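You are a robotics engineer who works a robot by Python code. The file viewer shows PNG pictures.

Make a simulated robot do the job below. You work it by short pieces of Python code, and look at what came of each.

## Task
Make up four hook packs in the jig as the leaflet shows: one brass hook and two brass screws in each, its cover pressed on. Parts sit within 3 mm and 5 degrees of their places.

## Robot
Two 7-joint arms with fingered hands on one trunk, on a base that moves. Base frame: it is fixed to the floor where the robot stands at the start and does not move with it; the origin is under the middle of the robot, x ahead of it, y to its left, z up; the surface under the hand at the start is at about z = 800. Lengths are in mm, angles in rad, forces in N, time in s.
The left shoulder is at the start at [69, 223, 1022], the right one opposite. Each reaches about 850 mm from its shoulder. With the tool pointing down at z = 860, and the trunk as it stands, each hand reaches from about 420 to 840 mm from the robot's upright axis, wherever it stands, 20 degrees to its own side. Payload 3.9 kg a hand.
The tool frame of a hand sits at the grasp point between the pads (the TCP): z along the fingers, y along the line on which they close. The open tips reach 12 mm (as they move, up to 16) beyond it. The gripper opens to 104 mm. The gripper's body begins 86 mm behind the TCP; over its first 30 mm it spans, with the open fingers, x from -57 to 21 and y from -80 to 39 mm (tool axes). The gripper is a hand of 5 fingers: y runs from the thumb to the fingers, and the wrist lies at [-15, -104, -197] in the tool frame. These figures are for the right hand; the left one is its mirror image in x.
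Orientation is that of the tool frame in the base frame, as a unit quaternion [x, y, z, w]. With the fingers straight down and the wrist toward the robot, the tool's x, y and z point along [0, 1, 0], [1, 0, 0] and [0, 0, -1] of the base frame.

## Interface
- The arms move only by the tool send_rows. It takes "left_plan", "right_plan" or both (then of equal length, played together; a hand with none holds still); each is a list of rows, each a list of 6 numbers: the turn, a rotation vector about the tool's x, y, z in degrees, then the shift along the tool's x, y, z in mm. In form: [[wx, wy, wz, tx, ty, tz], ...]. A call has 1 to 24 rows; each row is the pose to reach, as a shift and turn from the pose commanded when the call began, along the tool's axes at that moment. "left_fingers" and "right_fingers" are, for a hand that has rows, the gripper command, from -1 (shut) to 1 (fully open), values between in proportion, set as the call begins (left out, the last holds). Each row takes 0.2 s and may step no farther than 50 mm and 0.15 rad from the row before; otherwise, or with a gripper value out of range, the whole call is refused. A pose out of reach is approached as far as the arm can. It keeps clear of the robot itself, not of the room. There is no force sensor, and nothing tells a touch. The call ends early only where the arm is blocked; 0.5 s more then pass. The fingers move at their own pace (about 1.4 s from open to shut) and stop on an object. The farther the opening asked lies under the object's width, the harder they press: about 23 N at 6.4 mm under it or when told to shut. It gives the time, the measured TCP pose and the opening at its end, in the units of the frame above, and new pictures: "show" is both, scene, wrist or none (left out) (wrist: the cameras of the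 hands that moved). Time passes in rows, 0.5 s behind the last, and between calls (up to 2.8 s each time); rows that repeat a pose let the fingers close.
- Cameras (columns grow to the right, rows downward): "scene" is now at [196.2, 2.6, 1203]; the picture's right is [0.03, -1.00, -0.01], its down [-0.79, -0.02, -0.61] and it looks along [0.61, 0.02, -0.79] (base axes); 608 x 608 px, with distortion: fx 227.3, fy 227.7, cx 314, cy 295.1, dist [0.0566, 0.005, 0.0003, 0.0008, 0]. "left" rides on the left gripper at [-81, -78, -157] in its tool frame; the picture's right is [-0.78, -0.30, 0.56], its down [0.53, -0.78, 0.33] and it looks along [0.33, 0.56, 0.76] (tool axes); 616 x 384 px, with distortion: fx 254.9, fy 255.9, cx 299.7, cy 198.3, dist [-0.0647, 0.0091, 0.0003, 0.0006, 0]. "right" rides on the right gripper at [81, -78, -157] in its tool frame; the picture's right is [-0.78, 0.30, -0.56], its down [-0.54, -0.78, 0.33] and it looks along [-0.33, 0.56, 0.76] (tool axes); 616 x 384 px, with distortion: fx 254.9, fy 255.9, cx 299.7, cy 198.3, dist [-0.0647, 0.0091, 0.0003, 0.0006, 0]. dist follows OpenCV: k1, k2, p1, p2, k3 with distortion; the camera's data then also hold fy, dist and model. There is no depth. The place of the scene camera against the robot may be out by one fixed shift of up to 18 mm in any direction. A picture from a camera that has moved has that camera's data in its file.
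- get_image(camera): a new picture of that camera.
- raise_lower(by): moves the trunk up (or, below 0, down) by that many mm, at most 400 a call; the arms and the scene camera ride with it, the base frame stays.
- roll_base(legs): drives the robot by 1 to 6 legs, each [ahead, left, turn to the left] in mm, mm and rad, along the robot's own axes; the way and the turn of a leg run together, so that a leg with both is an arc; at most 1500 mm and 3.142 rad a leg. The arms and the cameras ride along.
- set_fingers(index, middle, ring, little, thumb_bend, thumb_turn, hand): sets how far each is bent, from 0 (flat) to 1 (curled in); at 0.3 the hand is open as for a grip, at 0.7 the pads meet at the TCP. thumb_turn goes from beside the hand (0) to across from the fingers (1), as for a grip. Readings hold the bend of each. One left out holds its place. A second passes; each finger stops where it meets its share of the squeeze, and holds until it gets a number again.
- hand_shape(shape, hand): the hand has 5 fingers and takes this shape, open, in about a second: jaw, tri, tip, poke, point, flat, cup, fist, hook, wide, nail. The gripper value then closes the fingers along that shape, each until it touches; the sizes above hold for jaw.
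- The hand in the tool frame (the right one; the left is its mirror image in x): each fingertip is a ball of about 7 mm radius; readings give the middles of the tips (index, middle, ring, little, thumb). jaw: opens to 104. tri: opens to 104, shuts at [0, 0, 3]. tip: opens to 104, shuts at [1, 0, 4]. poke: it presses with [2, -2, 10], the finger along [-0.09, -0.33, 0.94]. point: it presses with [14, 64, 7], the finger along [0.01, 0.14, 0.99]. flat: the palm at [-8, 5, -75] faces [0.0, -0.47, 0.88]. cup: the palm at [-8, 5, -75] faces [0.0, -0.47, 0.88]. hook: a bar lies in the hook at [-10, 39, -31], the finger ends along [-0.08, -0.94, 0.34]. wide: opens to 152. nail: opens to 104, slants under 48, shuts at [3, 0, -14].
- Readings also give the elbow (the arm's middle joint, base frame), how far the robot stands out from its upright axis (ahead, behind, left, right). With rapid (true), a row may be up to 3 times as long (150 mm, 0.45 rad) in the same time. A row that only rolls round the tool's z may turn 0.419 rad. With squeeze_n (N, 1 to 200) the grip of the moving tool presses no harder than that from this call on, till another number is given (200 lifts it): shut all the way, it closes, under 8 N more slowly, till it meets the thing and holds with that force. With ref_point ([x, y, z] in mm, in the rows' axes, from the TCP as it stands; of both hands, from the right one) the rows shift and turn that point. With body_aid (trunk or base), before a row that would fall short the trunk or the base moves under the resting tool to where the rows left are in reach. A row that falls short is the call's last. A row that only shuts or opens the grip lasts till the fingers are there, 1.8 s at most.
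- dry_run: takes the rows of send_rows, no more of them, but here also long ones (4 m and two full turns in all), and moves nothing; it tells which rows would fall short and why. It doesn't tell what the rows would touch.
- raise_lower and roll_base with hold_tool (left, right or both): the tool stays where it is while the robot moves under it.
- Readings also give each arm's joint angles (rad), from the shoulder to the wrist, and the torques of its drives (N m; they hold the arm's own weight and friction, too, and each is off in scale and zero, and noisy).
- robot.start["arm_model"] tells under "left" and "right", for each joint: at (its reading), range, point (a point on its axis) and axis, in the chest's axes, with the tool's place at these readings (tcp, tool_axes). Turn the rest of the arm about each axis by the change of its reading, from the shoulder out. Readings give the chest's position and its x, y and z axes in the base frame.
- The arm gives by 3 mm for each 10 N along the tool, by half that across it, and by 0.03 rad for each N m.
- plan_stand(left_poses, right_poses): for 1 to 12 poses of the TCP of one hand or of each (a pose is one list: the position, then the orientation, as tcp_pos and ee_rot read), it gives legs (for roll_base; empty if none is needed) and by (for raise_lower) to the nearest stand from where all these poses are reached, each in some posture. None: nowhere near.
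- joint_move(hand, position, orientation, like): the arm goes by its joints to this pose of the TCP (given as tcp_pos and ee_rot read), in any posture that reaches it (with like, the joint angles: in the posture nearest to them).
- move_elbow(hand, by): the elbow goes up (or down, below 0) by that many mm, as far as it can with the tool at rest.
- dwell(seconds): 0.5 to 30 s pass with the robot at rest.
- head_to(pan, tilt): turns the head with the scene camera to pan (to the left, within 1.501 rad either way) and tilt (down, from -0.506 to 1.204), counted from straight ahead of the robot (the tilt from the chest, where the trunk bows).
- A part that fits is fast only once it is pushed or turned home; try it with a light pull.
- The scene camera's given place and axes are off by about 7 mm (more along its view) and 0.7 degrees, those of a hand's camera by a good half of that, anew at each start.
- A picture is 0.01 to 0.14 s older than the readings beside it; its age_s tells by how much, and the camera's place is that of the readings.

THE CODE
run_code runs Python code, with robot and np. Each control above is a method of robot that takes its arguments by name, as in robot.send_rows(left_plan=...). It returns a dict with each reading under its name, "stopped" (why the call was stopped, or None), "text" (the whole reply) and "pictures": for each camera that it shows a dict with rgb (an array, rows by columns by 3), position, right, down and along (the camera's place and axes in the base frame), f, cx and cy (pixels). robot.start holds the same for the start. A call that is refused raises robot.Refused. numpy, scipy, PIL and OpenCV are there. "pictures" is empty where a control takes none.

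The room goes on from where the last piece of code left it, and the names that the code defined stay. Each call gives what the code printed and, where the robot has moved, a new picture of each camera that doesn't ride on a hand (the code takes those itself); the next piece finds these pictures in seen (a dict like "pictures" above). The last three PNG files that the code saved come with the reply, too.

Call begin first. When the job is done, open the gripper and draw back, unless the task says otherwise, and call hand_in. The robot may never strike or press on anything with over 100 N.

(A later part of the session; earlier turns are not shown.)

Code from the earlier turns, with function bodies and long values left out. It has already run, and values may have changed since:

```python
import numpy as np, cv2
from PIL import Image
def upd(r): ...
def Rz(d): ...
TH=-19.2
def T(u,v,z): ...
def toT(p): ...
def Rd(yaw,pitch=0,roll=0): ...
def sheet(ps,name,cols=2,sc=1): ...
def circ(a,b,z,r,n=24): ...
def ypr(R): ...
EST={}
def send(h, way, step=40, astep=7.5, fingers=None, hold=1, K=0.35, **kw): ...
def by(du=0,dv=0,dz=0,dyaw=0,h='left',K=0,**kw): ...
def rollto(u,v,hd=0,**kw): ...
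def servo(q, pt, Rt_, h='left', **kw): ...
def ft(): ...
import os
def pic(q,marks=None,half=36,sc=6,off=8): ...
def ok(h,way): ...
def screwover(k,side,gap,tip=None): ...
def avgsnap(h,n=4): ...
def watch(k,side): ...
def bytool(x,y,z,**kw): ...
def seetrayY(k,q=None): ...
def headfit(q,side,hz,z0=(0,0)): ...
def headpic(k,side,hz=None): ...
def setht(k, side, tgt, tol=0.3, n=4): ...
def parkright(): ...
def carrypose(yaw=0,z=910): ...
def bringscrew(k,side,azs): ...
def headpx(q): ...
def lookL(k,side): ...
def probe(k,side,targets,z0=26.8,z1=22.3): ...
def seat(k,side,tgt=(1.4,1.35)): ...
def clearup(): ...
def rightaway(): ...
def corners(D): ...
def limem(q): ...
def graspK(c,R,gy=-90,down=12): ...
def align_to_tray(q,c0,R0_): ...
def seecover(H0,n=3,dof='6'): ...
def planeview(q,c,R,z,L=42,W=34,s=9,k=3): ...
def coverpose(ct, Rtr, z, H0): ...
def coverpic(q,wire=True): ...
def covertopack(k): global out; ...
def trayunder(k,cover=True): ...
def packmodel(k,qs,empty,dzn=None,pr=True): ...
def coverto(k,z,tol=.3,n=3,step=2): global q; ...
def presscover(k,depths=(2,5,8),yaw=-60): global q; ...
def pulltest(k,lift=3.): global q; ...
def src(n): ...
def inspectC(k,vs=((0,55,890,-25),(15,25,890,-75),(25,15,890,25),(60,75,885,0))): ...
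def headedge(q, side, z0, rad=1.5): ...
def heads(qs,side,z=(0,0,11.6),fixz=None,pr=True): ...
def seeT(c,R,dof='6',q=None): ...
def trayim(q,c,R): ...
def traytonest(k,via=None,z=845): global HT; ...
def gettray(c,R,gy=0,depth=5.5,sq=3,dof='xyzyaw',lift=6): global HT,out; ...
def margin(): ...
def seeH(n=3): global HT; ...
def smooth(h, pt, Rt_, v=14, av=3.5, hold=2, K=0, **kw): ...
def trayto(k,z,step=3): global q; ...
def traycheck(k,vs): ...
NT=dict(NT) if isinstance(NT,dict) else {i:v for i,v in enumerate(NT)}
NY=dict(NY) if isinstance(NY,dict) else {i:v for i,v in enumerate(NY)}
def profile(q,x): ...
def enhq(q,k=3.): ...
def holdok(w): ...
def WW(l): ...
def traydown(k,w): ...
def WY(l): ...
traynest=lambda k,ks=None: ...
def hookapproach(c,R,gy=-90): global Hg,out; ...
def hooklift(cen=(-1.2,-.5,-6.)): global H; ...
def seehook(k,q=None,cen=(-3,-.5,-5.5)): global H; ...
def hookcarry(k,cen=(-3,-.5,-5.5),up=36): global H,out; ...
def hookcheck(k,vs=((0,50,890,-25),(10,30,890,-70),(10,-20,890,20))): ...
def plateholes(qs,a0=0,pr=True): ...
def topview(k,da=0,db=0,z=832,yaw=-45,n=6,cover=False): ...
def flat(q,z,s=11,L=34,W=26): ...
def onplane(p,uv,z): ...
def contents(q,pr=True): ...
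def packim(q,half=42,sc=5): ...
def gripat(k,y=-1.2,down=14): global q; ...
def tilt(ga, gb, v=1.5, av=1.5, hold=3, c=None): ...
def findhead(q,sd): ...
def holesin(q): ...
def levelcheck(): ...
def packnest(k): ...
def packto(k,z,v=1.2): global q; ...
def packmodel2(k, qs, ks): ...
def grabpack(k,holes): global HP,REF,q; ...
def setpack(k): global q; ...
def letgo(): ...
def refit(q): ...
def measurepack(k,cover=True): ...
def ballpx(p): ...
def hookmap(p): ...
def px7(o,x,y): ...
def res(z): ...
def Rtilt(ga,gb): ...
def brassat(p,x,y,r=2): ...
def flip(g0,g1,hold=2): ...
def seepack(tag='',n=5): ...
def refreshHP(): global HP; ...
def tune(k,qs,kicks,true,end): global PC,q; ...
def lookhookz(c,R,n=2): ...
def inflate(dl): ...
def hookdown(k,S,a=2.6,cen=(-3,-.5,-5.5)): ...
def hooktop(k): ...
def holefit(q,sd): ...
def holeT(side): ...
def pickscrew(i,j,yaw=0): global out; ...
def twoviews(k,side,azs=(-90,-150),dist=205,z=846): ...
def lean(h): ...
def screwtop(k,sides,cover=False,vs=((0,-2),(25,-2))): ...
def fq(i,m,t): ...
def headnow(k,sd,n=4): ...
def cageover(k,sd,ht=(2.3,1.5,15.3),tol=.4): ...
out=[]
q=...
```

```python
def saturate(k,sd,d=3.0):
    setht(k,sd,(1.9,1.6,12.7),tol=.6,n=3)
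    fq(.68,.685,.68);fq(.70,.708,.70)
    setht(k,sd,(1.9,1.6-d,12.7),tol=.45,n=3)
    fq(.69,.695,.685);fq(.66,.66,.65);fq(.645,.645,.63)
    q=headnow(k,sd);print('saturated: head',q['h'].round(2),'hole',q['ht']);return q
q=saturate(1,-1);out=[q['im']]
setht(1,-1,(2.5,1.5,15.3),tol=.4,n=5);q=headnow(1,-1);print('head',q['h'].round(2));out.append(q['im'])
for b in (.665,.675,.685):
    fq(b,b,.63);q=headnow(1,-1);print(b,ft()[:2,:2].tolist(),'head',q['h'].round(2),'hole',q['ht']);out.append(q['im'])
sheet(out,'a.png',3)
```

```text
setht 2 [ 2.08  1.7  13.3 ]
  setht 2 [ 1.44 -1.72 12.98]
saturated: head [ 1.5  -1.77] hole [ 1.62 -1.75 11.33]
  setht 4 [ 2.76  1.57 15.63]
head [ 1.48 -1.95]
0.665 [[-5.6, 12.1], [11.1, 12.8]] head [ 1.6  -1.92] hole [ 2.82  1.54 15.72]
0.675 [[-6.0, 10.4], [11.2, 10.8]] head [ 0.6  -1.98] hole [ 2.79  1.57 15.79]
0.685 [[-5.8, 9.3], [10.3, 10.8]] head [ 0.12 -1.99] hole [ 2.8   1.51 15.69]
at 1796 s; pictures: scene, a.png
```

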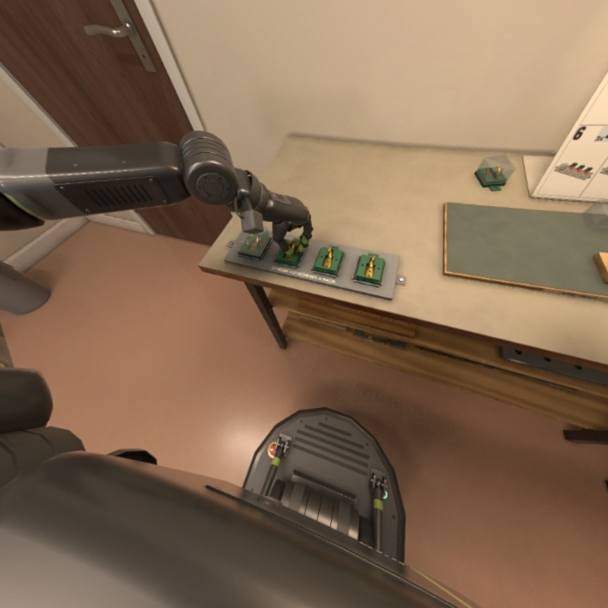

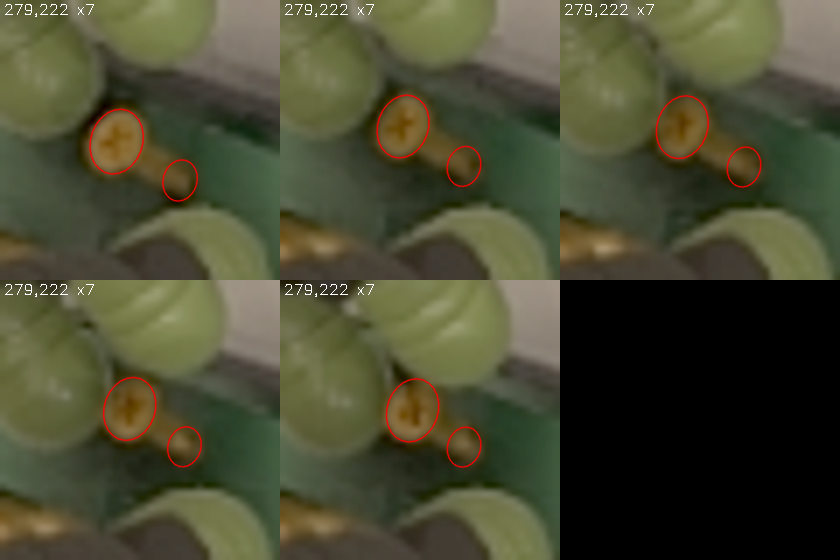

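```python
def vpush(k,sd,bi=.66,bm=.66,tgt=1.0,n=22):
    # index and middle each push the head along one axis of the tray
    last=None
    for it in range(n):
        q=headnow(k,sd,3);h=q['h'];ea,eb=h[0]+tgt,h[1]*sd+tgt     # still to go toward me and toward the hook
        ei,em=(eb,ea) if sd<0 else (ea,eb)
        print('  %.3f %.3f'%(bi,bm),h.round(2),end=';')
        if ei<.1 and em<.1: break
        if ei>=.1: bi+=.009 if ei>1.4 else .005 if ei>.7 else .003
        if em>=.1: bm+=.009 if em>1.4 else .005 if em>.7 else .003
        if max(bi,bm)>.75: break
        fq(bi,bm,.63)
    im=q['im'];fq(bi-.015,bm-.015,.63);fq(.645,.645,.63);q=headnow(k,sd);print('\n  released',q['h'].round(2),'lean %.1f %.1f'%lean(q['h']));return im,q
im,q=vpush(1,-1,.685,.685);sheet([im,q['im']],'a.png',2)
```

```text
0.685 0.685 [ 0.09 -2.02];  0.694 0.690 [-1.11 -1.54];  0.703 0.690 [-1.79 -0.72];  0.712 0.690 [-2.    0.23];  0.717 0.690 [-1.88  0.33];  0.720 0.690 [-1.82  1.18];
  released [-2.14  0.46] lean 7.3 7.2
at 1804 s; pictures: scene, a.png
```

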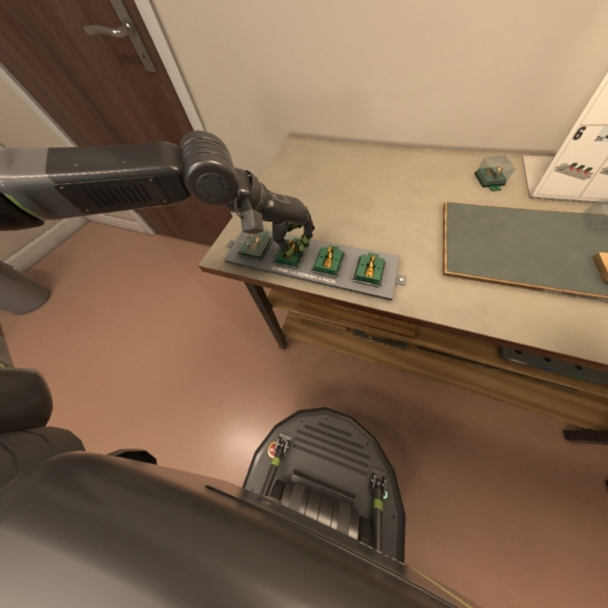

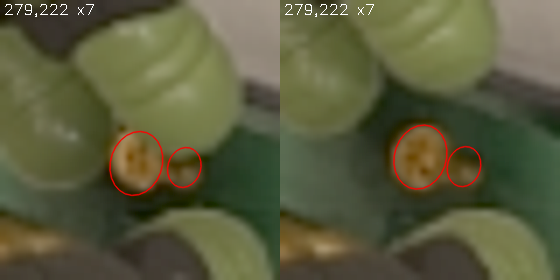

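```python
def vpush(k,sd,x=1.1,ystop=-1.25,b0=.68,di=.004):
    setht(k,sd,(x,1.5,15.3),tol=.3,n=6);b=b0
    for it in range(14):
        if it: fq(b+di-.02,b-.02,.63)
        fq(b+di,b,.63);q=headnow(k,sd,3);hx=(q['Rtr']@[*q['h'],0])@q['Rt'];print('  %.3f'%b,'ab',q['h'].round(2),'xy',hx[:2].round(2),'hole',q['ht'].round(1))
        if hx[1]<ystop: break
        b+=float(np.clip((hx[1]-ystop+.3)/130*.7,.002,.012))
        if hx[1]<1 and abs(hx[0])>.5: di+=float(np.clip(-hx[0]*.003,-.003,.003))
    im=q['im'];fq(b+di-.015,b-.015,.63);fq(.645,.645,.63);q=headnow(k,sd);print('  released',q['h'].round(2),'lean %.1f %.1f'%lean(q['h']));return im,q
q=saturate(1,-1);im,q=vpush(1,-1);sheet([im,q['im']],'a.png',2)
```

```text
setht 2 [ 1.9   1.91 12.12]
  setht 2 [ 1.03 -1.55 13.33]
saturated: head [ 0.38 -1.84] hole [ 2.34 -1.22 12.15]
  setht 2 [ 0.85  1.56 15.24]
  0.680 ab [-1.07 -0.66] xy [-1.22 -0.3 ] hole [ 0.8  1.5 15.1]
  0.687 ab [-0.75  0.16] xy [-0.42 -0.65] hole [ 0.9  1.5 15. ]
  0.692 ab [-0.76  0.03] xy [-0.51 -0.56] hole [ 0.8  1.5 15. ]
  0.697 ab [-0.12  0.85] xy [ 0.52 -0.68] hole [ 0.8  1.5 15.2]
  0.702 ab [-0.82  0.81] xy [ 0.01 -1.15] hole [ 0.9  1.6 15.3]
  0.704 ab [-0.91  2.03] xy [ 0.8  -2.07] hole [ 0.9  1.5 15. ]
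  released [-0.89  1.97] lean 6.6 7.0
at 1828 s; pictures: scene, a.png
```

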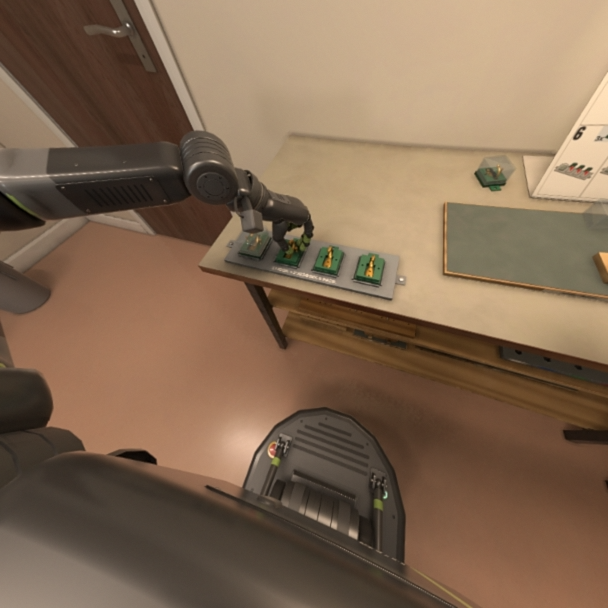

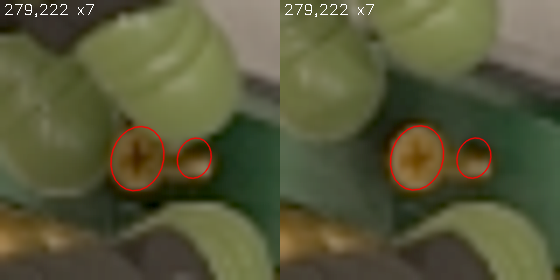

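```python
def lean(h):
    h=np.asarray(h);return np.degrees(np.hypot(*np.clip(np.abs(h)-.68,0,None))/11.7),np.degrees(max(0,np.hypot(*h)-.73)/11.7)
CG=np.array([1.9,1.7])
def hangset(k,sd,off=(0,1.5),zrel=12.6,caged=False):
    # off: where the head shall be relative to the hole, in tool axes
    if not caged:
        setht(k,sd,(*CG,12.6),tol=.7,n=3);fq(.68,.685,.68);fq(.70,.708,.70)
    tg=CG-np.array(off)
    setht(k,sd,(*tg,14.3),tol=.6,n=2)
    for it in range(8):
        q=seetrayY(k);ht=(q['ct']+q['Rtr']@holeT(sd)-q['tcp'])@q['Rt'];e=ht-[*tg,zrel]
        if it and np.abs(e[:2]).max()<.3 and -.25<e[2]<.7: break
        bytool(*(e[:2]*.8),e[2]-.25,step=1,hold=2)
    hf=headfit(q,sd,max(11.6,ht[2]-.5));print('  hang',it,'hole',ht.round(2),'head ab',hf.round(2),'xy',((q['Rtr']@[*hf,0])@q['Rt'])[:2].round(2))
    fq(.69,.695,.69);fq(.68,.685,.68);fq(.66,.66,.66);fq(.645,.645,.63);upd(robot.dwell(seconds=1))
    q=headnow(k,sd);print('  released ab',q['h'].round(2),'xy',((q['Rtr']@[*q['h'],0])@q['Rt'])[:2].round(2),'lean %.1f %.1f'%lean(q['h']),'hole',q['ht'].round(2));return q
out=[]
for i in range(3):
    q=hangset(1,-1);out.append(q['im'])
    if lean(q['h'])[0]<3.8 and np.abs(q['h']).min()>.8: break
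sheet(out,'a.png',3)
```

```text
setht 2 [ 2.55  1.46 12.28]
  setht 1 [ 2.13  1.13 13.99]
  hang 1 hole [ 2.18  0.5  13.24] head ab [1.73 1.19] xy [2.06 0.41]
  released ab [1.45 2.36] xy [ 2.7  -0.61] lean 9.1 10.0 hole [ 1.48 -0.17 13.85]
  setht 2 [ 2.13  2.04 12.63]
  setht 1 [ 1.69  0.07 15.06]
  hang 2 hole [ 1.91  0.25 12.65] head ab [ 2.53 -1.23] xy [0.88 2.67]
  released ab [ 0.32 -1.78] xy [-1.05  1.47] lean 5.4 5.3 hole [ 1.74  0.19 12.36]
  setht 1 [ 1.72  1.56 12.75]
  setht 1 [ 1.62  0.33 14.42]
  hang 3 hole [ 1.95  0.23 12.59] head ab [ 0.62 -1.39] xy [-0.56  1.42]
  released ab [ 0.53 -1.78] xy [-0.91  1.62] lean 5.4 5.5 hole [ 1.83  0.08 12.28]
at 1863 s; pictures: scene, a.png
```

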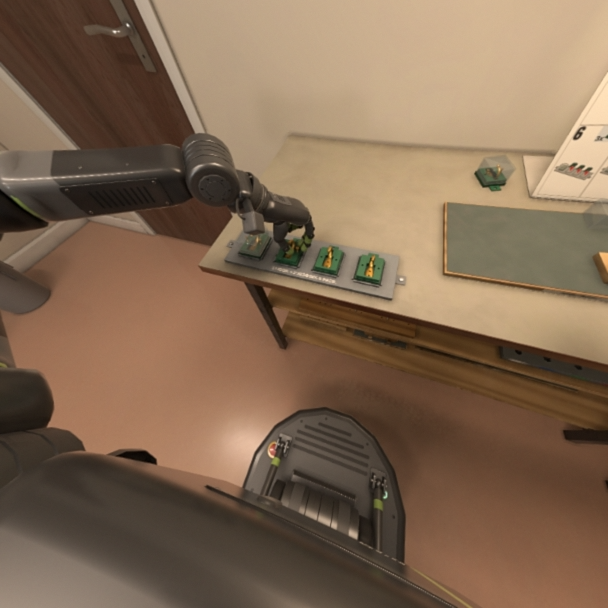

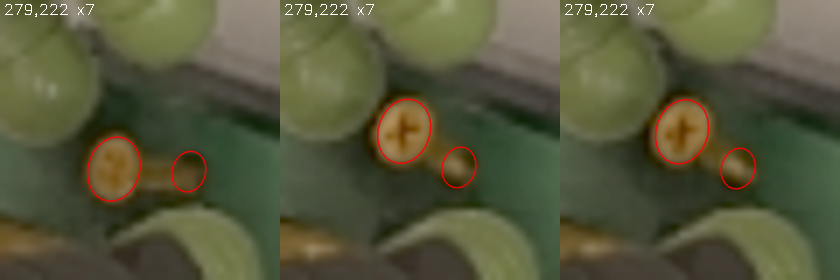

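```python
CG=np.array([1.05,1.85]);out=[]
for i in range(3):
    q=hangset(1,-1);out.append(q['im'])
    if lean(q['h'])[0]<3.8: break
sheet(out,'a.png',3)
```

```text
setht 1 [ 1.57  2.02 12.48]
  setht 1 [ 1.41 -0.4  14.52]
  hang 2 hole [ 0.86  0.4  13.28] head ab [ 1.27 -0.4 ] xy [0.6  1.19]
  released ab [ 1.66 -1.6 ] xy [0.02 2.31] lean 6.6 7.7 hole [ 0.64  0.26 13.04]
  setht 2 [ 1.35  1.61 12.9 ]
  setht 1 [ 1.19  0.93 15.34]
  hang 1 hole [ 1.17  0.35 12.54] head ab [ 0.99 -0.7 ] xy [0.19 1.2 ]
  released ab [ 1.5  -1.79] xy [-0.23  2.32] lean 6.7 7.8 hole [ 1.16  0.25 12.34]
  setht 2 [ 0.97  1.94 12.29]
  setht 1 [ 0.62  1.15 13.57]
  hang 7 hole [ 0.93  0.55 13.42] head ab [ 1.13 -0.63] xy [0.34 1.25]
  released ab [ 1.59 -1.92] xy [-0.26  2.48] lean 7.5 8.6 hole [ 0.92  0.79 11.84]
at 1904 s; pictures: scene, a.png
```

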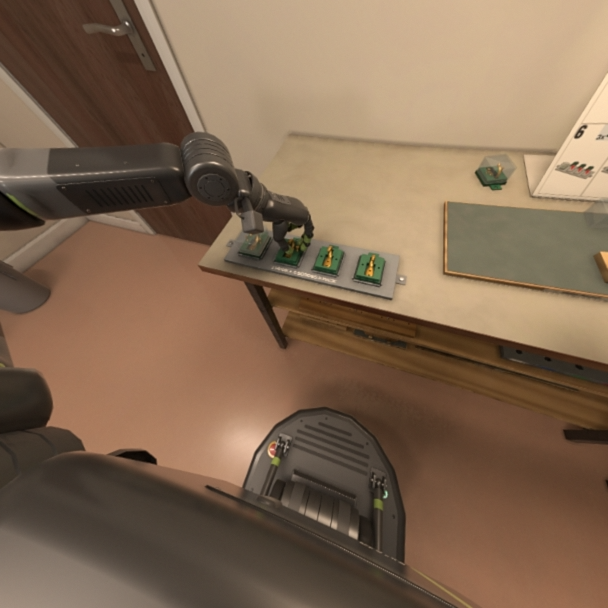

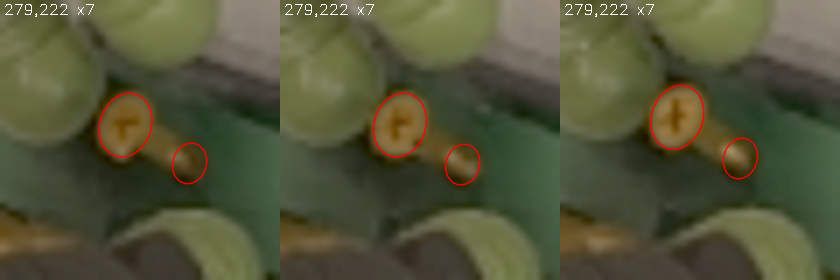

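```python
CG=np.array([1.4,1.65]);BIAS={-1:np.array([.2,0]),1:np.array([0,0])}
def straighten(k,sd,h,caged=False,zrel=12.7,T_=1.05):
    h=np.array(h,float);tg=np.where(np.abs(h)>1.33,-np.sign(h)*T_,np.sign(h)*np.clip(np.abs(h),.85,T_));sg=np.sign(tg)
    def state():
        q=seetrayY(k);ht=(q['ct']+q['Rtr']@holeT(sd)-q['tcp'])@q['Rt'];cur=((q['Rt']@[*(CG-ht[:2]),0])@q['Rtr'])[:2];return q,ht,cur
    def step(q,d,dz): by(*toT(q['Rtr']@[*d,0])[:2],dz,step=1,hold=2)
    if not caged:
        q,ht,cur=state();st0=np.clip(h,-1.2,1.2)*.6;step(q,st0-cur,12.9-ht[2]);fq(.68,.685,.68);fq(.70,.708,.70)
    q,ht,cur=state();step(q,(tg-sg*.75-cur),13.6-ht[2]);log=[]
    for it in range(6):
        q,ht,cur=state();short=(tg-cur)*sg;log.append(cur.round(2).tolist())
        if short.max()<.25 and ht[2]>12.1: break
        step(q,np.where(short>.15,(tg-cur)*.85,0),(zrel-ht[2])*.7)
    fq(.69,.695,.69);fq(.68,.685,.68);fq(.66,.66,.66);fq(.645,.645,.63);upd(robot.dwell(seconds=1))
    q=headnow(k,sd);q['h']=q['h']+BIAS[sd];print('  target',tg,'path',log,'z %.1f'%ht[2],'-> released',q['h'].round(2),'lean %.1f %.1f'%lean(q['h']));return q
def settle(k,sd,h,n=5,lim=3.7):
    global out
    out=[]
    for i in range(n):
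        q=straighten(k,sd,h);h=q['h'];out.append(q['im'])
        if lean(h)[0]<lim: break
    sheet(out,'a.png',min(4,len(out)));return h
h=settle(1,-1,q['h']+BIAS[-1])
```

```text
target [-1.05  1.05] path [[0.06, 0.33], [-1.2, 0.16], [-1.18, 2.01]] z 12.7 -> released [-1.42  1.72] lean 6.3 7.4
  target [ 1.05 -1.05] path [[0.18, -0.6], [0.57, -0.14], [1.6, -1.02]] z 12.4 -> released [ 2.03 -1.44] lean 7.6 8.6
  target [-1.05  1.05] path [[-0.74, -0.03], [-1.01, 0.26], [-1.47, 1.57], [-1.21, 1.99]] z 13.5 -> released [-1.34  1.98] lean 7.1 8.1
  target [ 1.05 -1.05] path [[-0.06, -0.74], [0.51, -0.93], [1.07, -0.37], [1.04, -1.16]] z 12.1 -> released [ 1.12 -1.25] lean 3.6 4.7
at 1953 s; pictures: scene, a.png
```

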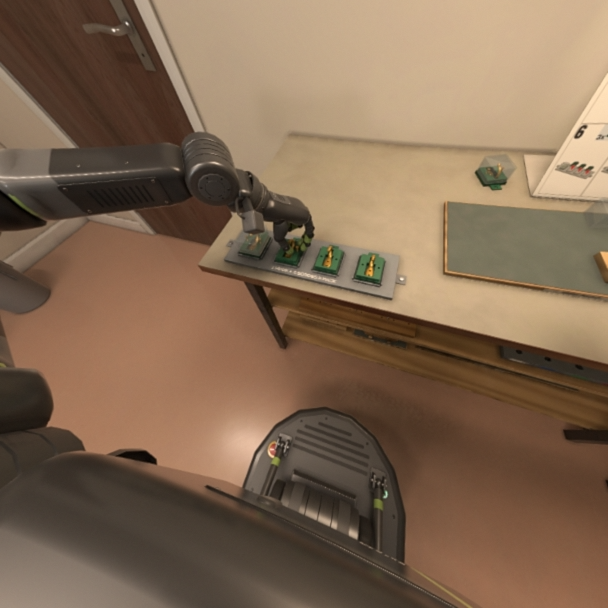

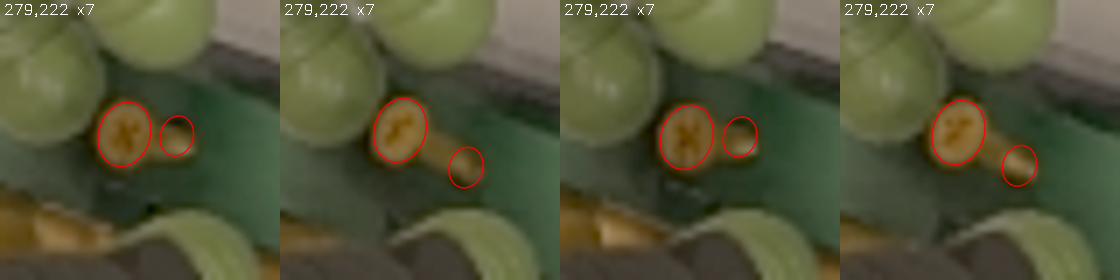

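```python
clearup();qs,o=screwtop(1,(-1,),vs=((0,-2),(15,-2)))
NT[1]=tuple(np.mean([toT(q['ct'])[:2] for q in qs],0)-[.3,.6]);NY[1]=float(np.mean([ypr(q['Rtr'])[0] for q in qs]));print(NT[1],NY[1])
fq(.65,.65,.65);pickscrew(1,1)
```

```text
tray [480.53 615.11 823.92] -0.77 (175, 161, 0.1)
tray [480.7  614.23 824.75] -0.79 (162, 146, 0.09)
screw 1 -1 [[1.1, -1.46], [1.02, -1.45]] z 12.4 lean 4.2 (square hole) 5.2 (round)
(np.float64(480.31479074316877), np.float64(614.0698026623492)) -0.7803189997150852
base [   7.92 -110.33    0.24]
tips [[-6.4, 12.5, 4.5], [11.2, 14.1, 4.5], [0.9, -13.7, 2.1]] [0.65, 0.65, 0.95, 0.96, 0.65, 1.0] 13.0
block [584.89 -80.78 824.9 ] [ 1.21 -0.    0.  ] (129, 125, 0.04)
  hole in tool [ 0.48 -1.48 35.89]
block [583.17 -81.   824.31] [ 1.17 -0.    0.  ] (109, 109, 0.03)
  hole in tool [ 2.02  2.44 21.29]
block [586.03 -81.45 824.51] [ 1.25 -0.    0.  ] (111, 111, 0.04)
  hole in tool [ 0.84  0.06 14.61]
block [585.07 -80.19 823.5 ] [ 1.25 -0.    0.  ] (107, 107, 0.04)
  hole in tool [ 2.17  0.99 13.13]
tips [[-5.7, 9.8, 3.6], [10.8, 11.2, 4.4], [1.2, -10.9, 3.4]] [0.67, 0.68, 0.95, 0.96, 0.68, 1.0] 6.7
tips [[-6.2, 8.1, 3.8], [12.1, 6.9, 4.6], [1.4, -8.5, 3.3]] [0.69, 0.7, 0.95, 0.96, 0.7, 1.0] 2.3
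block [585.03 -80.23 823.59] [ 1.26 -0.    0.  ] (107, 107, 0.04)
  hole in tool [ 2.21  1.02 13.24]
block [585.   -79.9  825.13] [ 1.22 -0.    0.  ] (110, 110, 0.04)
  hole in tool [ 2.56  1.85 19.88]
block [584.64 -79.61 824.8 ] [ 1.2 -0.   0. ] (119, 119, 0.04)
  hole in tool [ 3.22  1.53 41.86]
head px (array([295.55, 241.47]), np.float32(81.73777))
at 1978 s; pictures: scene, b.png, a.png
```

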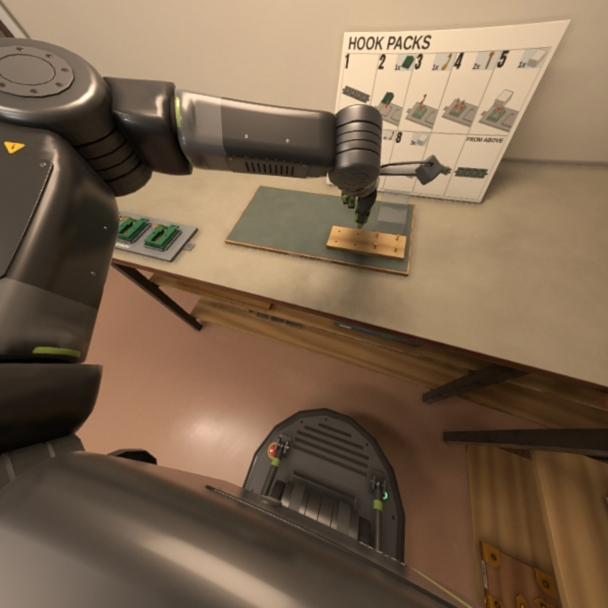

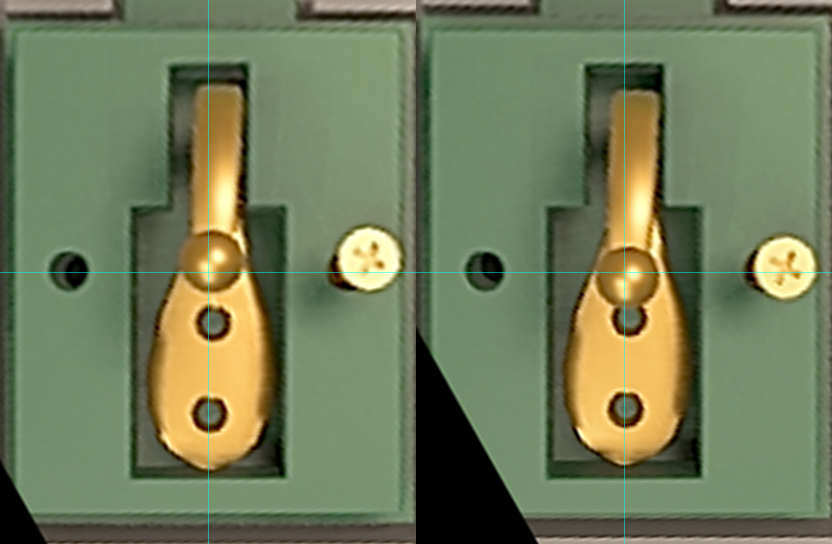

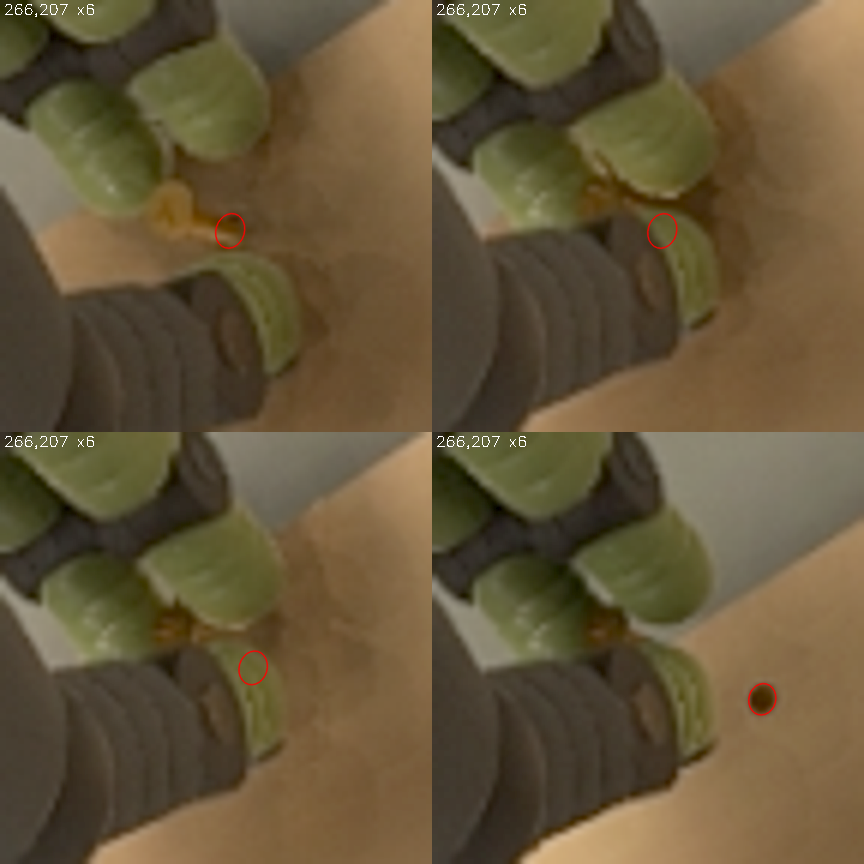

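```python
TIP0=np.array([1.7,1.8,25.3])
qs=bringscrew(1,1,(-105,-150))
```

```text
base [-15.11 435.03   0.12]
hole in tool [ 1.32  1.22 28.4 ]
   tray right [481.82 614.07 826.  ] -0.56 (143, 127, 0.1)
   tray right [479.98 614.15 826.  ] -0.52 (127, 127, 0.07)
at 1997 s; pictures: scene, b.png, a.png
```

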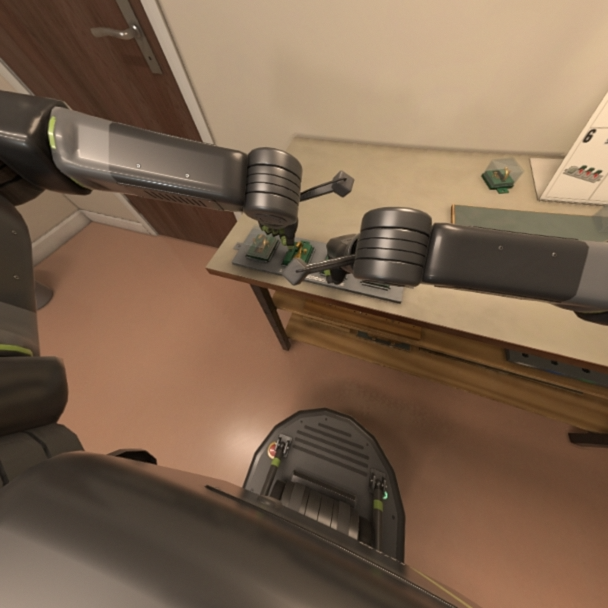

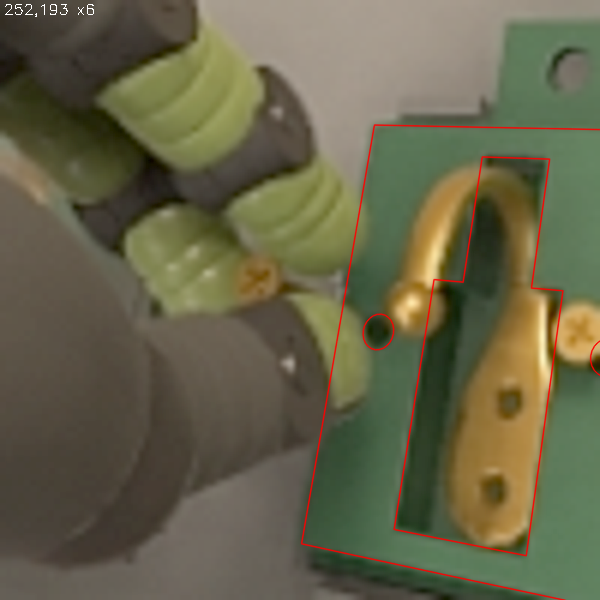

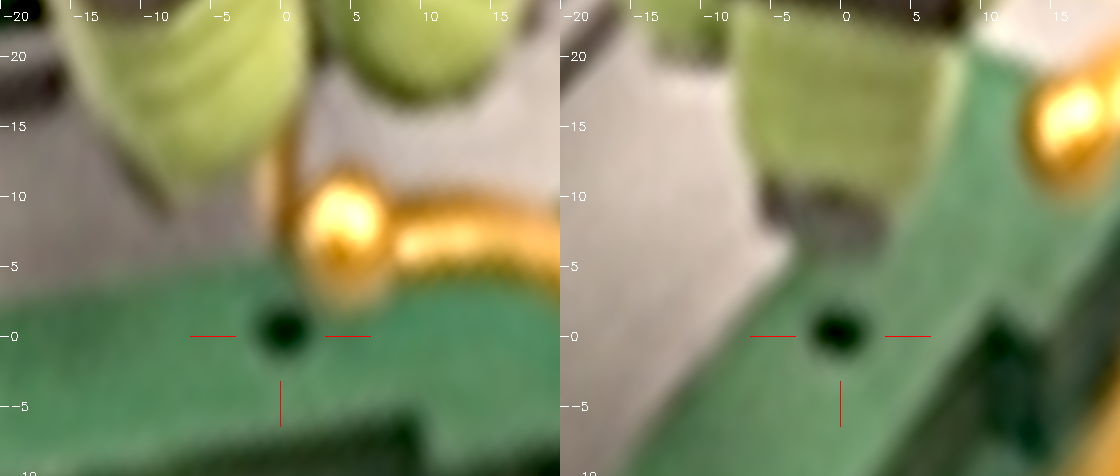

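```python
good=probe(1,1,[(2.3,1.5),(3.1,2.4),(1.5,.7),(3.8,3.2)]);print(good)
Image.fromarray(watch(1,1)).save('a.png')
```

```text
setht 2 [ 2.76  2.4  27.71]
hole in tool [ 2.55  1.17 27.31] head px [295.08 239.73] 55.1
hole in tool [ 1.96  1.51 22.13] head px [295.04 239.7 ] 54.6
  try (2.3, 1.5) head moved [-0.04 -0.03]
True
   tray right [479.92 614.14 826.  ] -0.48 (105, 103, 0.05)
   tray left [480.54 613.11 825.37] -0.74 (114, 111, 0.07)
hole in tool [ 1.97  1.51 22.16]
at 2002 s; pictures: scene, a.png
```

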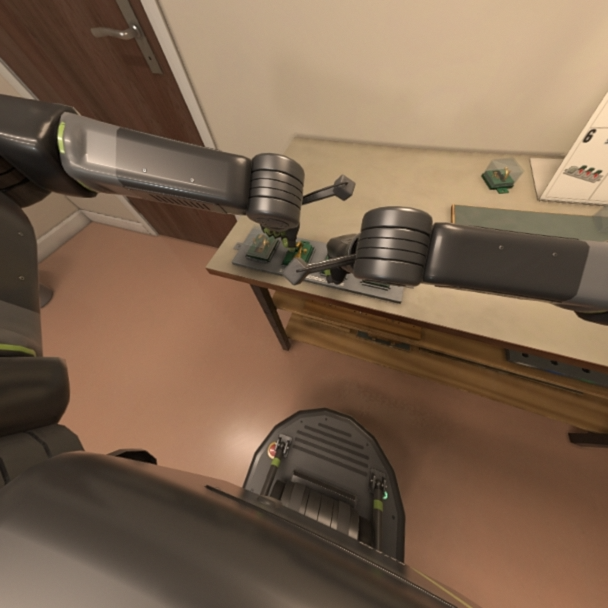

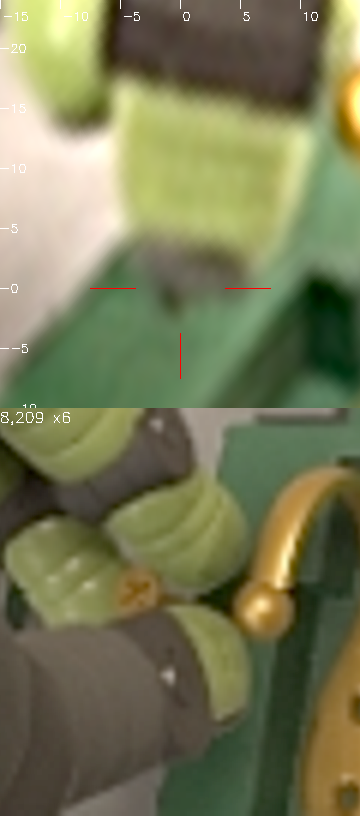

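```python
def straighten(k,sd,h,caged=False,zrel=12.8,mean=.62):
    h=np.array(h,float);sg=np.where(np.abs(h)>1.15,-np.sign(h),np.sign(h));sg[sg==0]=1
    def state():
        q=seetrayY(k);ht=(q['ct']+q['Rtr']@holeT(sd)-q['tcp'])@q['Rt'];cur=((q['Rt']@[*(CG-ht[:2]),0])@q['Rtr'])[:2];return q,np.r_[cur,ht[2]]
    cum=np.zeros(3);res_=[]
    def goto(q,want):
        d=want-np.mean(res_[-8:],0)-cum;by(*toT(q['Rtr']@[*d[:2],0])[:2],d[2],step=1,hold=1);cum[:]+=d
        q,m=state();res_.append(m-cum);return q,m
    q,m=state();res_.append(m.copy())
    if not caged:
        q,m=goto(q,np.r_[np.clip(h,-1.2,1.2)*.5,12.7]);fq(.68,.685,.68);fq(.70,.708,.70)
    mx=np.where(np.abs(h)>1.15,-9.,np.abs(h)-.25)
    for want in ([0,0,13.8],[0,0,13.2]):
        q,m=goto(q,np.array(want,float));mx=np.maximum(mx,m[:2]*sg)
    log=[]
    for it in range(30):
        fl=mx>1.25;sg[fl]*=-1;mx[fl]=-9
        q,m=goto(q,np.r_[sg*mean,zrel]);x=m[:2]*sg;mx=np.maximum(mx,x);log.append(m[:2].round(1).tolist())
        if (x>.62).all() and (x>mx-.25).all() and (mx<1.2).all() and m[2]<13.6: break
    fq(.69,.695,.69);fq(.68,.685,.68);fq(.66,.66,.66);fq(.645,.645,.63);upd(robot.dwell(seconds=1))
    q=headnow(k,sd);q['h']=q['h']+BIAS[sd];print('  rolls',len(log),'last',log[-3:],'z %.1f'%m[2],'-> released',q['h'].round(2),'lean %.1f'%lean(q['h'])[0]);return q
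def settle(k,sd,h,caged=False,n=5,lim=3.5):
    global out
    out=[]
    for i in range(n):
        q=straighten(k,sd,h,caged and i==0);h=q['h'];out.append(q['im'])
        if lean(h)[0]<lim: break
    sheet(out,'a.png',min(4,len(out)));return h
setht(1,1,(1.7,1.6,18.),tol=.6,n=1);setht(1,1,(1.5,1.6,14.5),tol=.6,n=1)
h=settle(1,1,[.5,.5],caged=True)
clearup();rightaway();parkright();qs,o=screwtop(1,(1,-1),vs=((0,-2),(15,-2)))
```

```text
setht 0 [ 1.96  1.52 22.14]
  setht 0 [ 2.27  1.38 18.15]
  rolls 10 last [[0.5, -0.7], [0.5, -0.2], [0.7, -0.6]] z 13.2 -> released [ 1.34 -1.87] lean 6.7
  rolls 29 last [[-0.9, 0.4], [-0.8, 0.3], [-0.9, 0.9]] z 12.7 -> released [-0.05  1.87] lean 5.8
  rolls 30 last [[-0.8, -0.5], [-0.8, -0.5], [-0.8, -0.5]] z 12.6 -> released [ 0.08 -0.94] lean 1.3
tray [480.11 613.44 825.93] -0.45 (164, 155, 0.1)
tray [480.82 613.86 824.82] -0.75 (153, 126, 0.17)
screw 1 1 [[0.05, -1.29], [0.12, -1.35]] z 11.5 lean 3.1 (square hole) 2.9 (round)
screw 1 -1 [[0.45, -0.2], [0.6, -0.07]] z 10.3 lean 0.0 (square hole) 0.0 (round)
at 2087 s; pictures: scene, a.png, b.png
```

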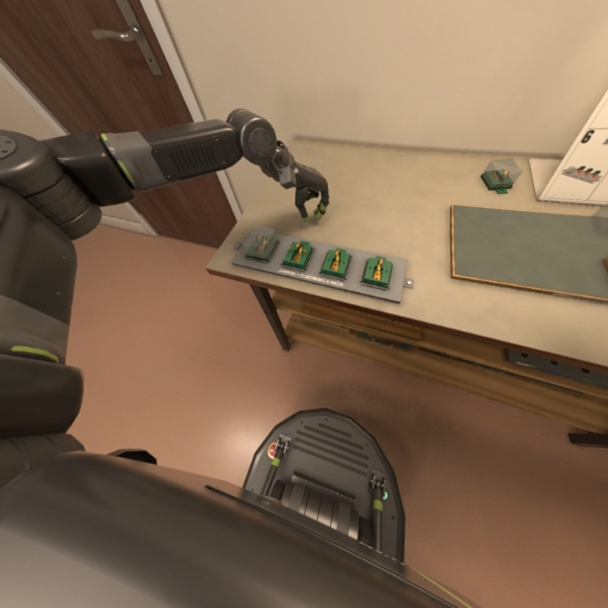

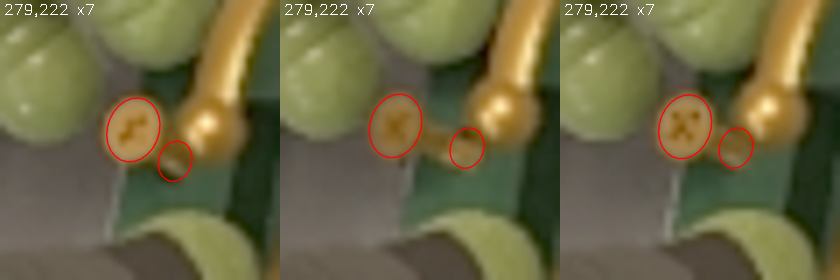

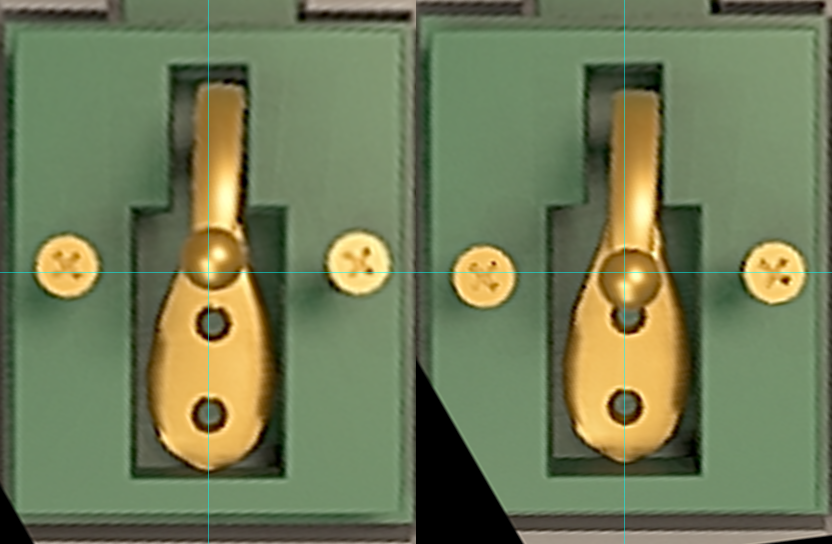

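```python
def overhole2(k,side):
    by(dz=30,step=10);carrypose(0);rollto(-20,NT[k][1]-188)
    pt,Rt_=screwover(k,side,14)
    assert ok('left',[(pt+[0,0,40],Rt_),(pt-[0,0,25],Rt_)])
    send('left',[(pt+[0,0,40],Rt_)],step=20,astep=5);send('left',[(pt,Rt_)],step=8,hold=2)
    for h in (8,3.5):
        q=seetrayY(k);hole=q['ct']+q['Rtr']@holeT(side);servo(q,hole+[0,0,h]-Rt_@TIP0,Rt_,step=4,hold=2)
    q,ht,hp_=lookL(k,side);assert abs(hp_[0]-294.5)<2.5 and abs(hp_[1]-240)<2.5
def inhand():
    hp_,n=headpx(avgsnap('left',2));assert n>20,('no head',n)
CAND=[(1.9,1.6),(1.2,2.7),(2.9,2.5),(1.,.6),(2.8,.6),(2.,3.6),(.3,1.8)]
fq(.65,.65,.65);pickscrew(0,2);inhand();os.replace('a.png','b.png')
overhole2(2,-1);good=probe(2,-1,CAND);print(good)
Image.fromarray(headpic(2,-1,'hang')).save('a.png')
```

```text
base [   6.28 -105.29   -0.22]
tips [[-6.1, 12.8, 4.3], [11.0, 14.2, 3.7], [0.7, -14.2, 2.9]] [0.65, 0.65, 0.95, 0.96, 0.65, 1.0] 13.6
block [584.96 -81.05 825.6 ] [ 1.34 -0.    0.  ] (58, 58, 0.04)
  hole in tool [ 1.3   0.93 35.52]
block [586.25 -80.76 825.03] [ 1.16 -0.    0.  ] (53, 53, 0.03)
  hole in tool [ 2.06  0.21 21.81]
block [584.29 -80.19 824.5 ] [ 1.13 -0.    0.  ] (54, 54, 0.04)
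  hole in tool [ 1.77  0.62 15.24]
block [585.06 -80.15 823.77] [ 1.2 -0.   0. ] (54, 54, 0.04)
  hole in tool [ 1.53  0.82 12.59]
tips [[-5.5, 9.6, 3.3], [11.1, 9.4, 3.5], [0.6, -11.2, 3.2]] [0.68, 0.68, 0.95, 0.96, 0.68, 1.0] 6.8
tips [[-5.9, 7.1, 3.4], [11.3, 7.0, 3.5], [0.8, -8.1, 2.8]] [0.69, 0.7, 0.95, 0.96, 0.7, 1.0] 1.3
block [584.97 -80.19 823.78] [ 1.23 -0.    0.  ] (54, 54, 0.04)
  hole in tool [ 1.69  0.81 12.7 ]
block [585.37 -81.67 824.71] [ 1.27 -0.    0.  ] (53, 53, 0.03)
  hole in tool [ 2.02  0.67 18.58]
block [584.96 -80.66 824.01] [ 1.24 -0.    0.  ] (68, 68, 0.04)
  hole in tool [ 0.79  1.09 40.56]
head px (array([294.82, 239.83]), np.float32(99.23021))
base [-19.5  342.75   0.06]
hole in tool [ 0.78  1.71 28.96] head px [294.37 239.79] 51.4
  setht 2 [ 2.26  1.93 26.62]
hole in tool [ 1.6   1.67 26.73] head px [294.24 239.74] 52.2
hole in tool [ 1.78  1.33 23.38] head px [294.58 239.74] 54.5
  try (1.9, 1.6) head moved [ 0.33 -0.  ]
True
hole in tool [ 1.74  1.31 23.29] head ab [ 1.27 -0.26] off 1.29 head in tool [2.21 2.55 0.5 ]
at 2123 s; pictures: scene, b.png, a.png
```

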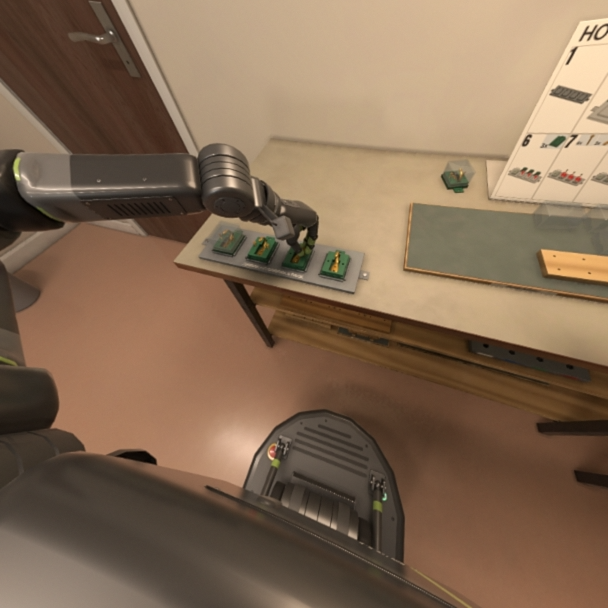

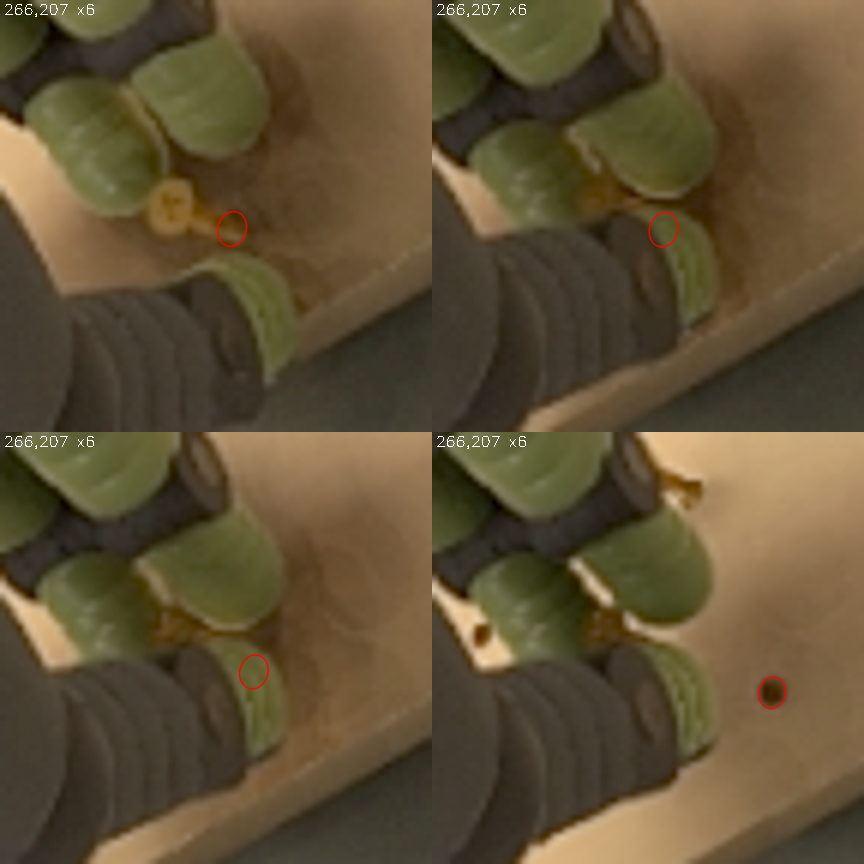

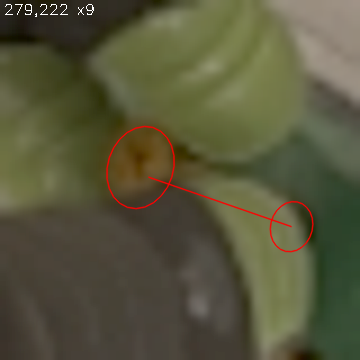

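```python
def finish(k,sd):
    q,ht,h0=lookL(k,sd);setht(k,sd,(1.7,1.7,20.),tol=.6,n=1);q,ht,h1=lookL(k,sd);assert h1[0]-h0[0]>-1.3,'head rode up'
    setht(k,sd,(1.6,1.7,15.5),tol=.6,n=1);q,ht,h2=lookL(k,sd);assert h2[0]-h0[0]>-1.5,'head rode up'
    for it in range(5):
        bytool(*((ht[:2]-[1.6,1.75])*.6),(ht[2]-12.7),step=1,hold=1);q,ht,h1=lookL(k,sd)
        if np.abs(ht[:2]-[1.6,1.75]).max()<.45 and 12.1<ht[2]<13.3: break
    fq(.69,.695,.69);fq(.68,.685,.68);fq(.66,.66,.66);fq(.645,.645,.63);upd(robot.dwell(seconds=1.5))
    q=headnow(k,sd);h=q['h']+BIAS[sd];print('released',h.round(2),'lean %.1f'%lean(h)[0]);Image.fromarray(q['im']).save('a.png')
    if lean(h)[0]>3.5: h=settle(k,sd,h)
    clearup();return h
_st=straighten
def straighten(k,sd,h,caged=False,zrel=12.8,T_=.85):
    h=np.array(h,float);tg=np.where(np.abs(h)>1.2,-np.sign(h)*T_,np.clip(h,-.6,.6));act=np.abs(h)>1.2;sg=np.sign(tg)
    def state():
        q=seetrayY(k);ht=(q['ct']+q['Rtr']@holeT(sd)-q['tcp'])@q['Rt'];cur=((q['Rt']@[*(CG-ht[:2]),0])@q['Rtr'])[:2];return q,ht,cur
    def step(q,d,dz): by(*toT(q['Rtr']@[*d,0])[:2],dz,step=1,hold=1)
    q,ht,cur=state();step(q,np.clip(h,-1.2,1.2)*.5-cur,12.8-ht[2]);fq(.68,.685,.68);fq(.70,.708,.70)
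    q,ht,cur=state();step(q,np.where(act,tg-sg*.6,tg)-cur,13.5-ht[2]);log=[]
    for it in range(7):
        q,ht,cur=state();short=np.where(act,(tg-cur)*sg,np.abs(tg-cur)-.3);log.append(cur.round(1).tolist())
        if short.max()<.2 and 12.1<ht[2]<13.6: break
        step(q,np.where(short>.1,(tg-cur)*.6,0),(zrel-ht[2])*.7)
    fq(.69,.695,.69);fq(.68,.685,.68);fq(.66,.66,.66);fq(.645,.645,.63);upd(robot.dwell(seconds=1.5))
    q=headnow(k,sd);q['h']=q['h']+BIAS[sd];print('  target',tg.round(1),'path',log,'z %.1f'%ht[2],'-> released',q['h'].round(2),'lean %.1f'%lean(q['h'])[0]);return q
CG=np.array([1.6,1.7])
h=finish(2,-1);qs,o=screwtop(2,(-1,),vs=((0,-2),(15,-2)))
```

```text
hole in tool [ 1.75  1.31 23.31] head px [294.57 239.75] 53.7
  setht 0 [ 1.75  1.3  23.32]
hole in tool [ 2.42  1.27 20.53] head px [294.5  239.65] 55.4
  setht 0 [ 2.42  1.24 20.51]
hole in tool [ 1.27  2.68 15.11] head px [294.53 239.56] 54.6
hole in tool [ 1.38  2.38 13.03] head px [294.4  239.51] 51.0
hole in tool [ 1.1   1.41 12.26] head px [293.72 238.86] 48.4
hole in tool [ 1.33  1.59 12.33] head px [295.37 240.82] 66.6
released [ 1.11 -2.17] lean 7.6
  target [0.6 0.8] path [[-1.2, -4.3], [0.0, -0.2], [0.6, 0.3], [0.4, 0.6], [0.2, 0.5], [1.1, 1.1]] z 12.2 -> released [0.88 0.47] lean 1.0
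tray [479.06 519.71 824.66] -0.8 (168, 157, 0.1)
tray [478.37 521.03 824.95] -0.69 (160, 141, 0.12)
screw 2 -1 [[0.57, 0.39], [0.44, 0.42]] z 12.3 lean 0.0 (square hole) 0.0 (round)
at 2155 s; pictures: scene, a.png, b.png
```

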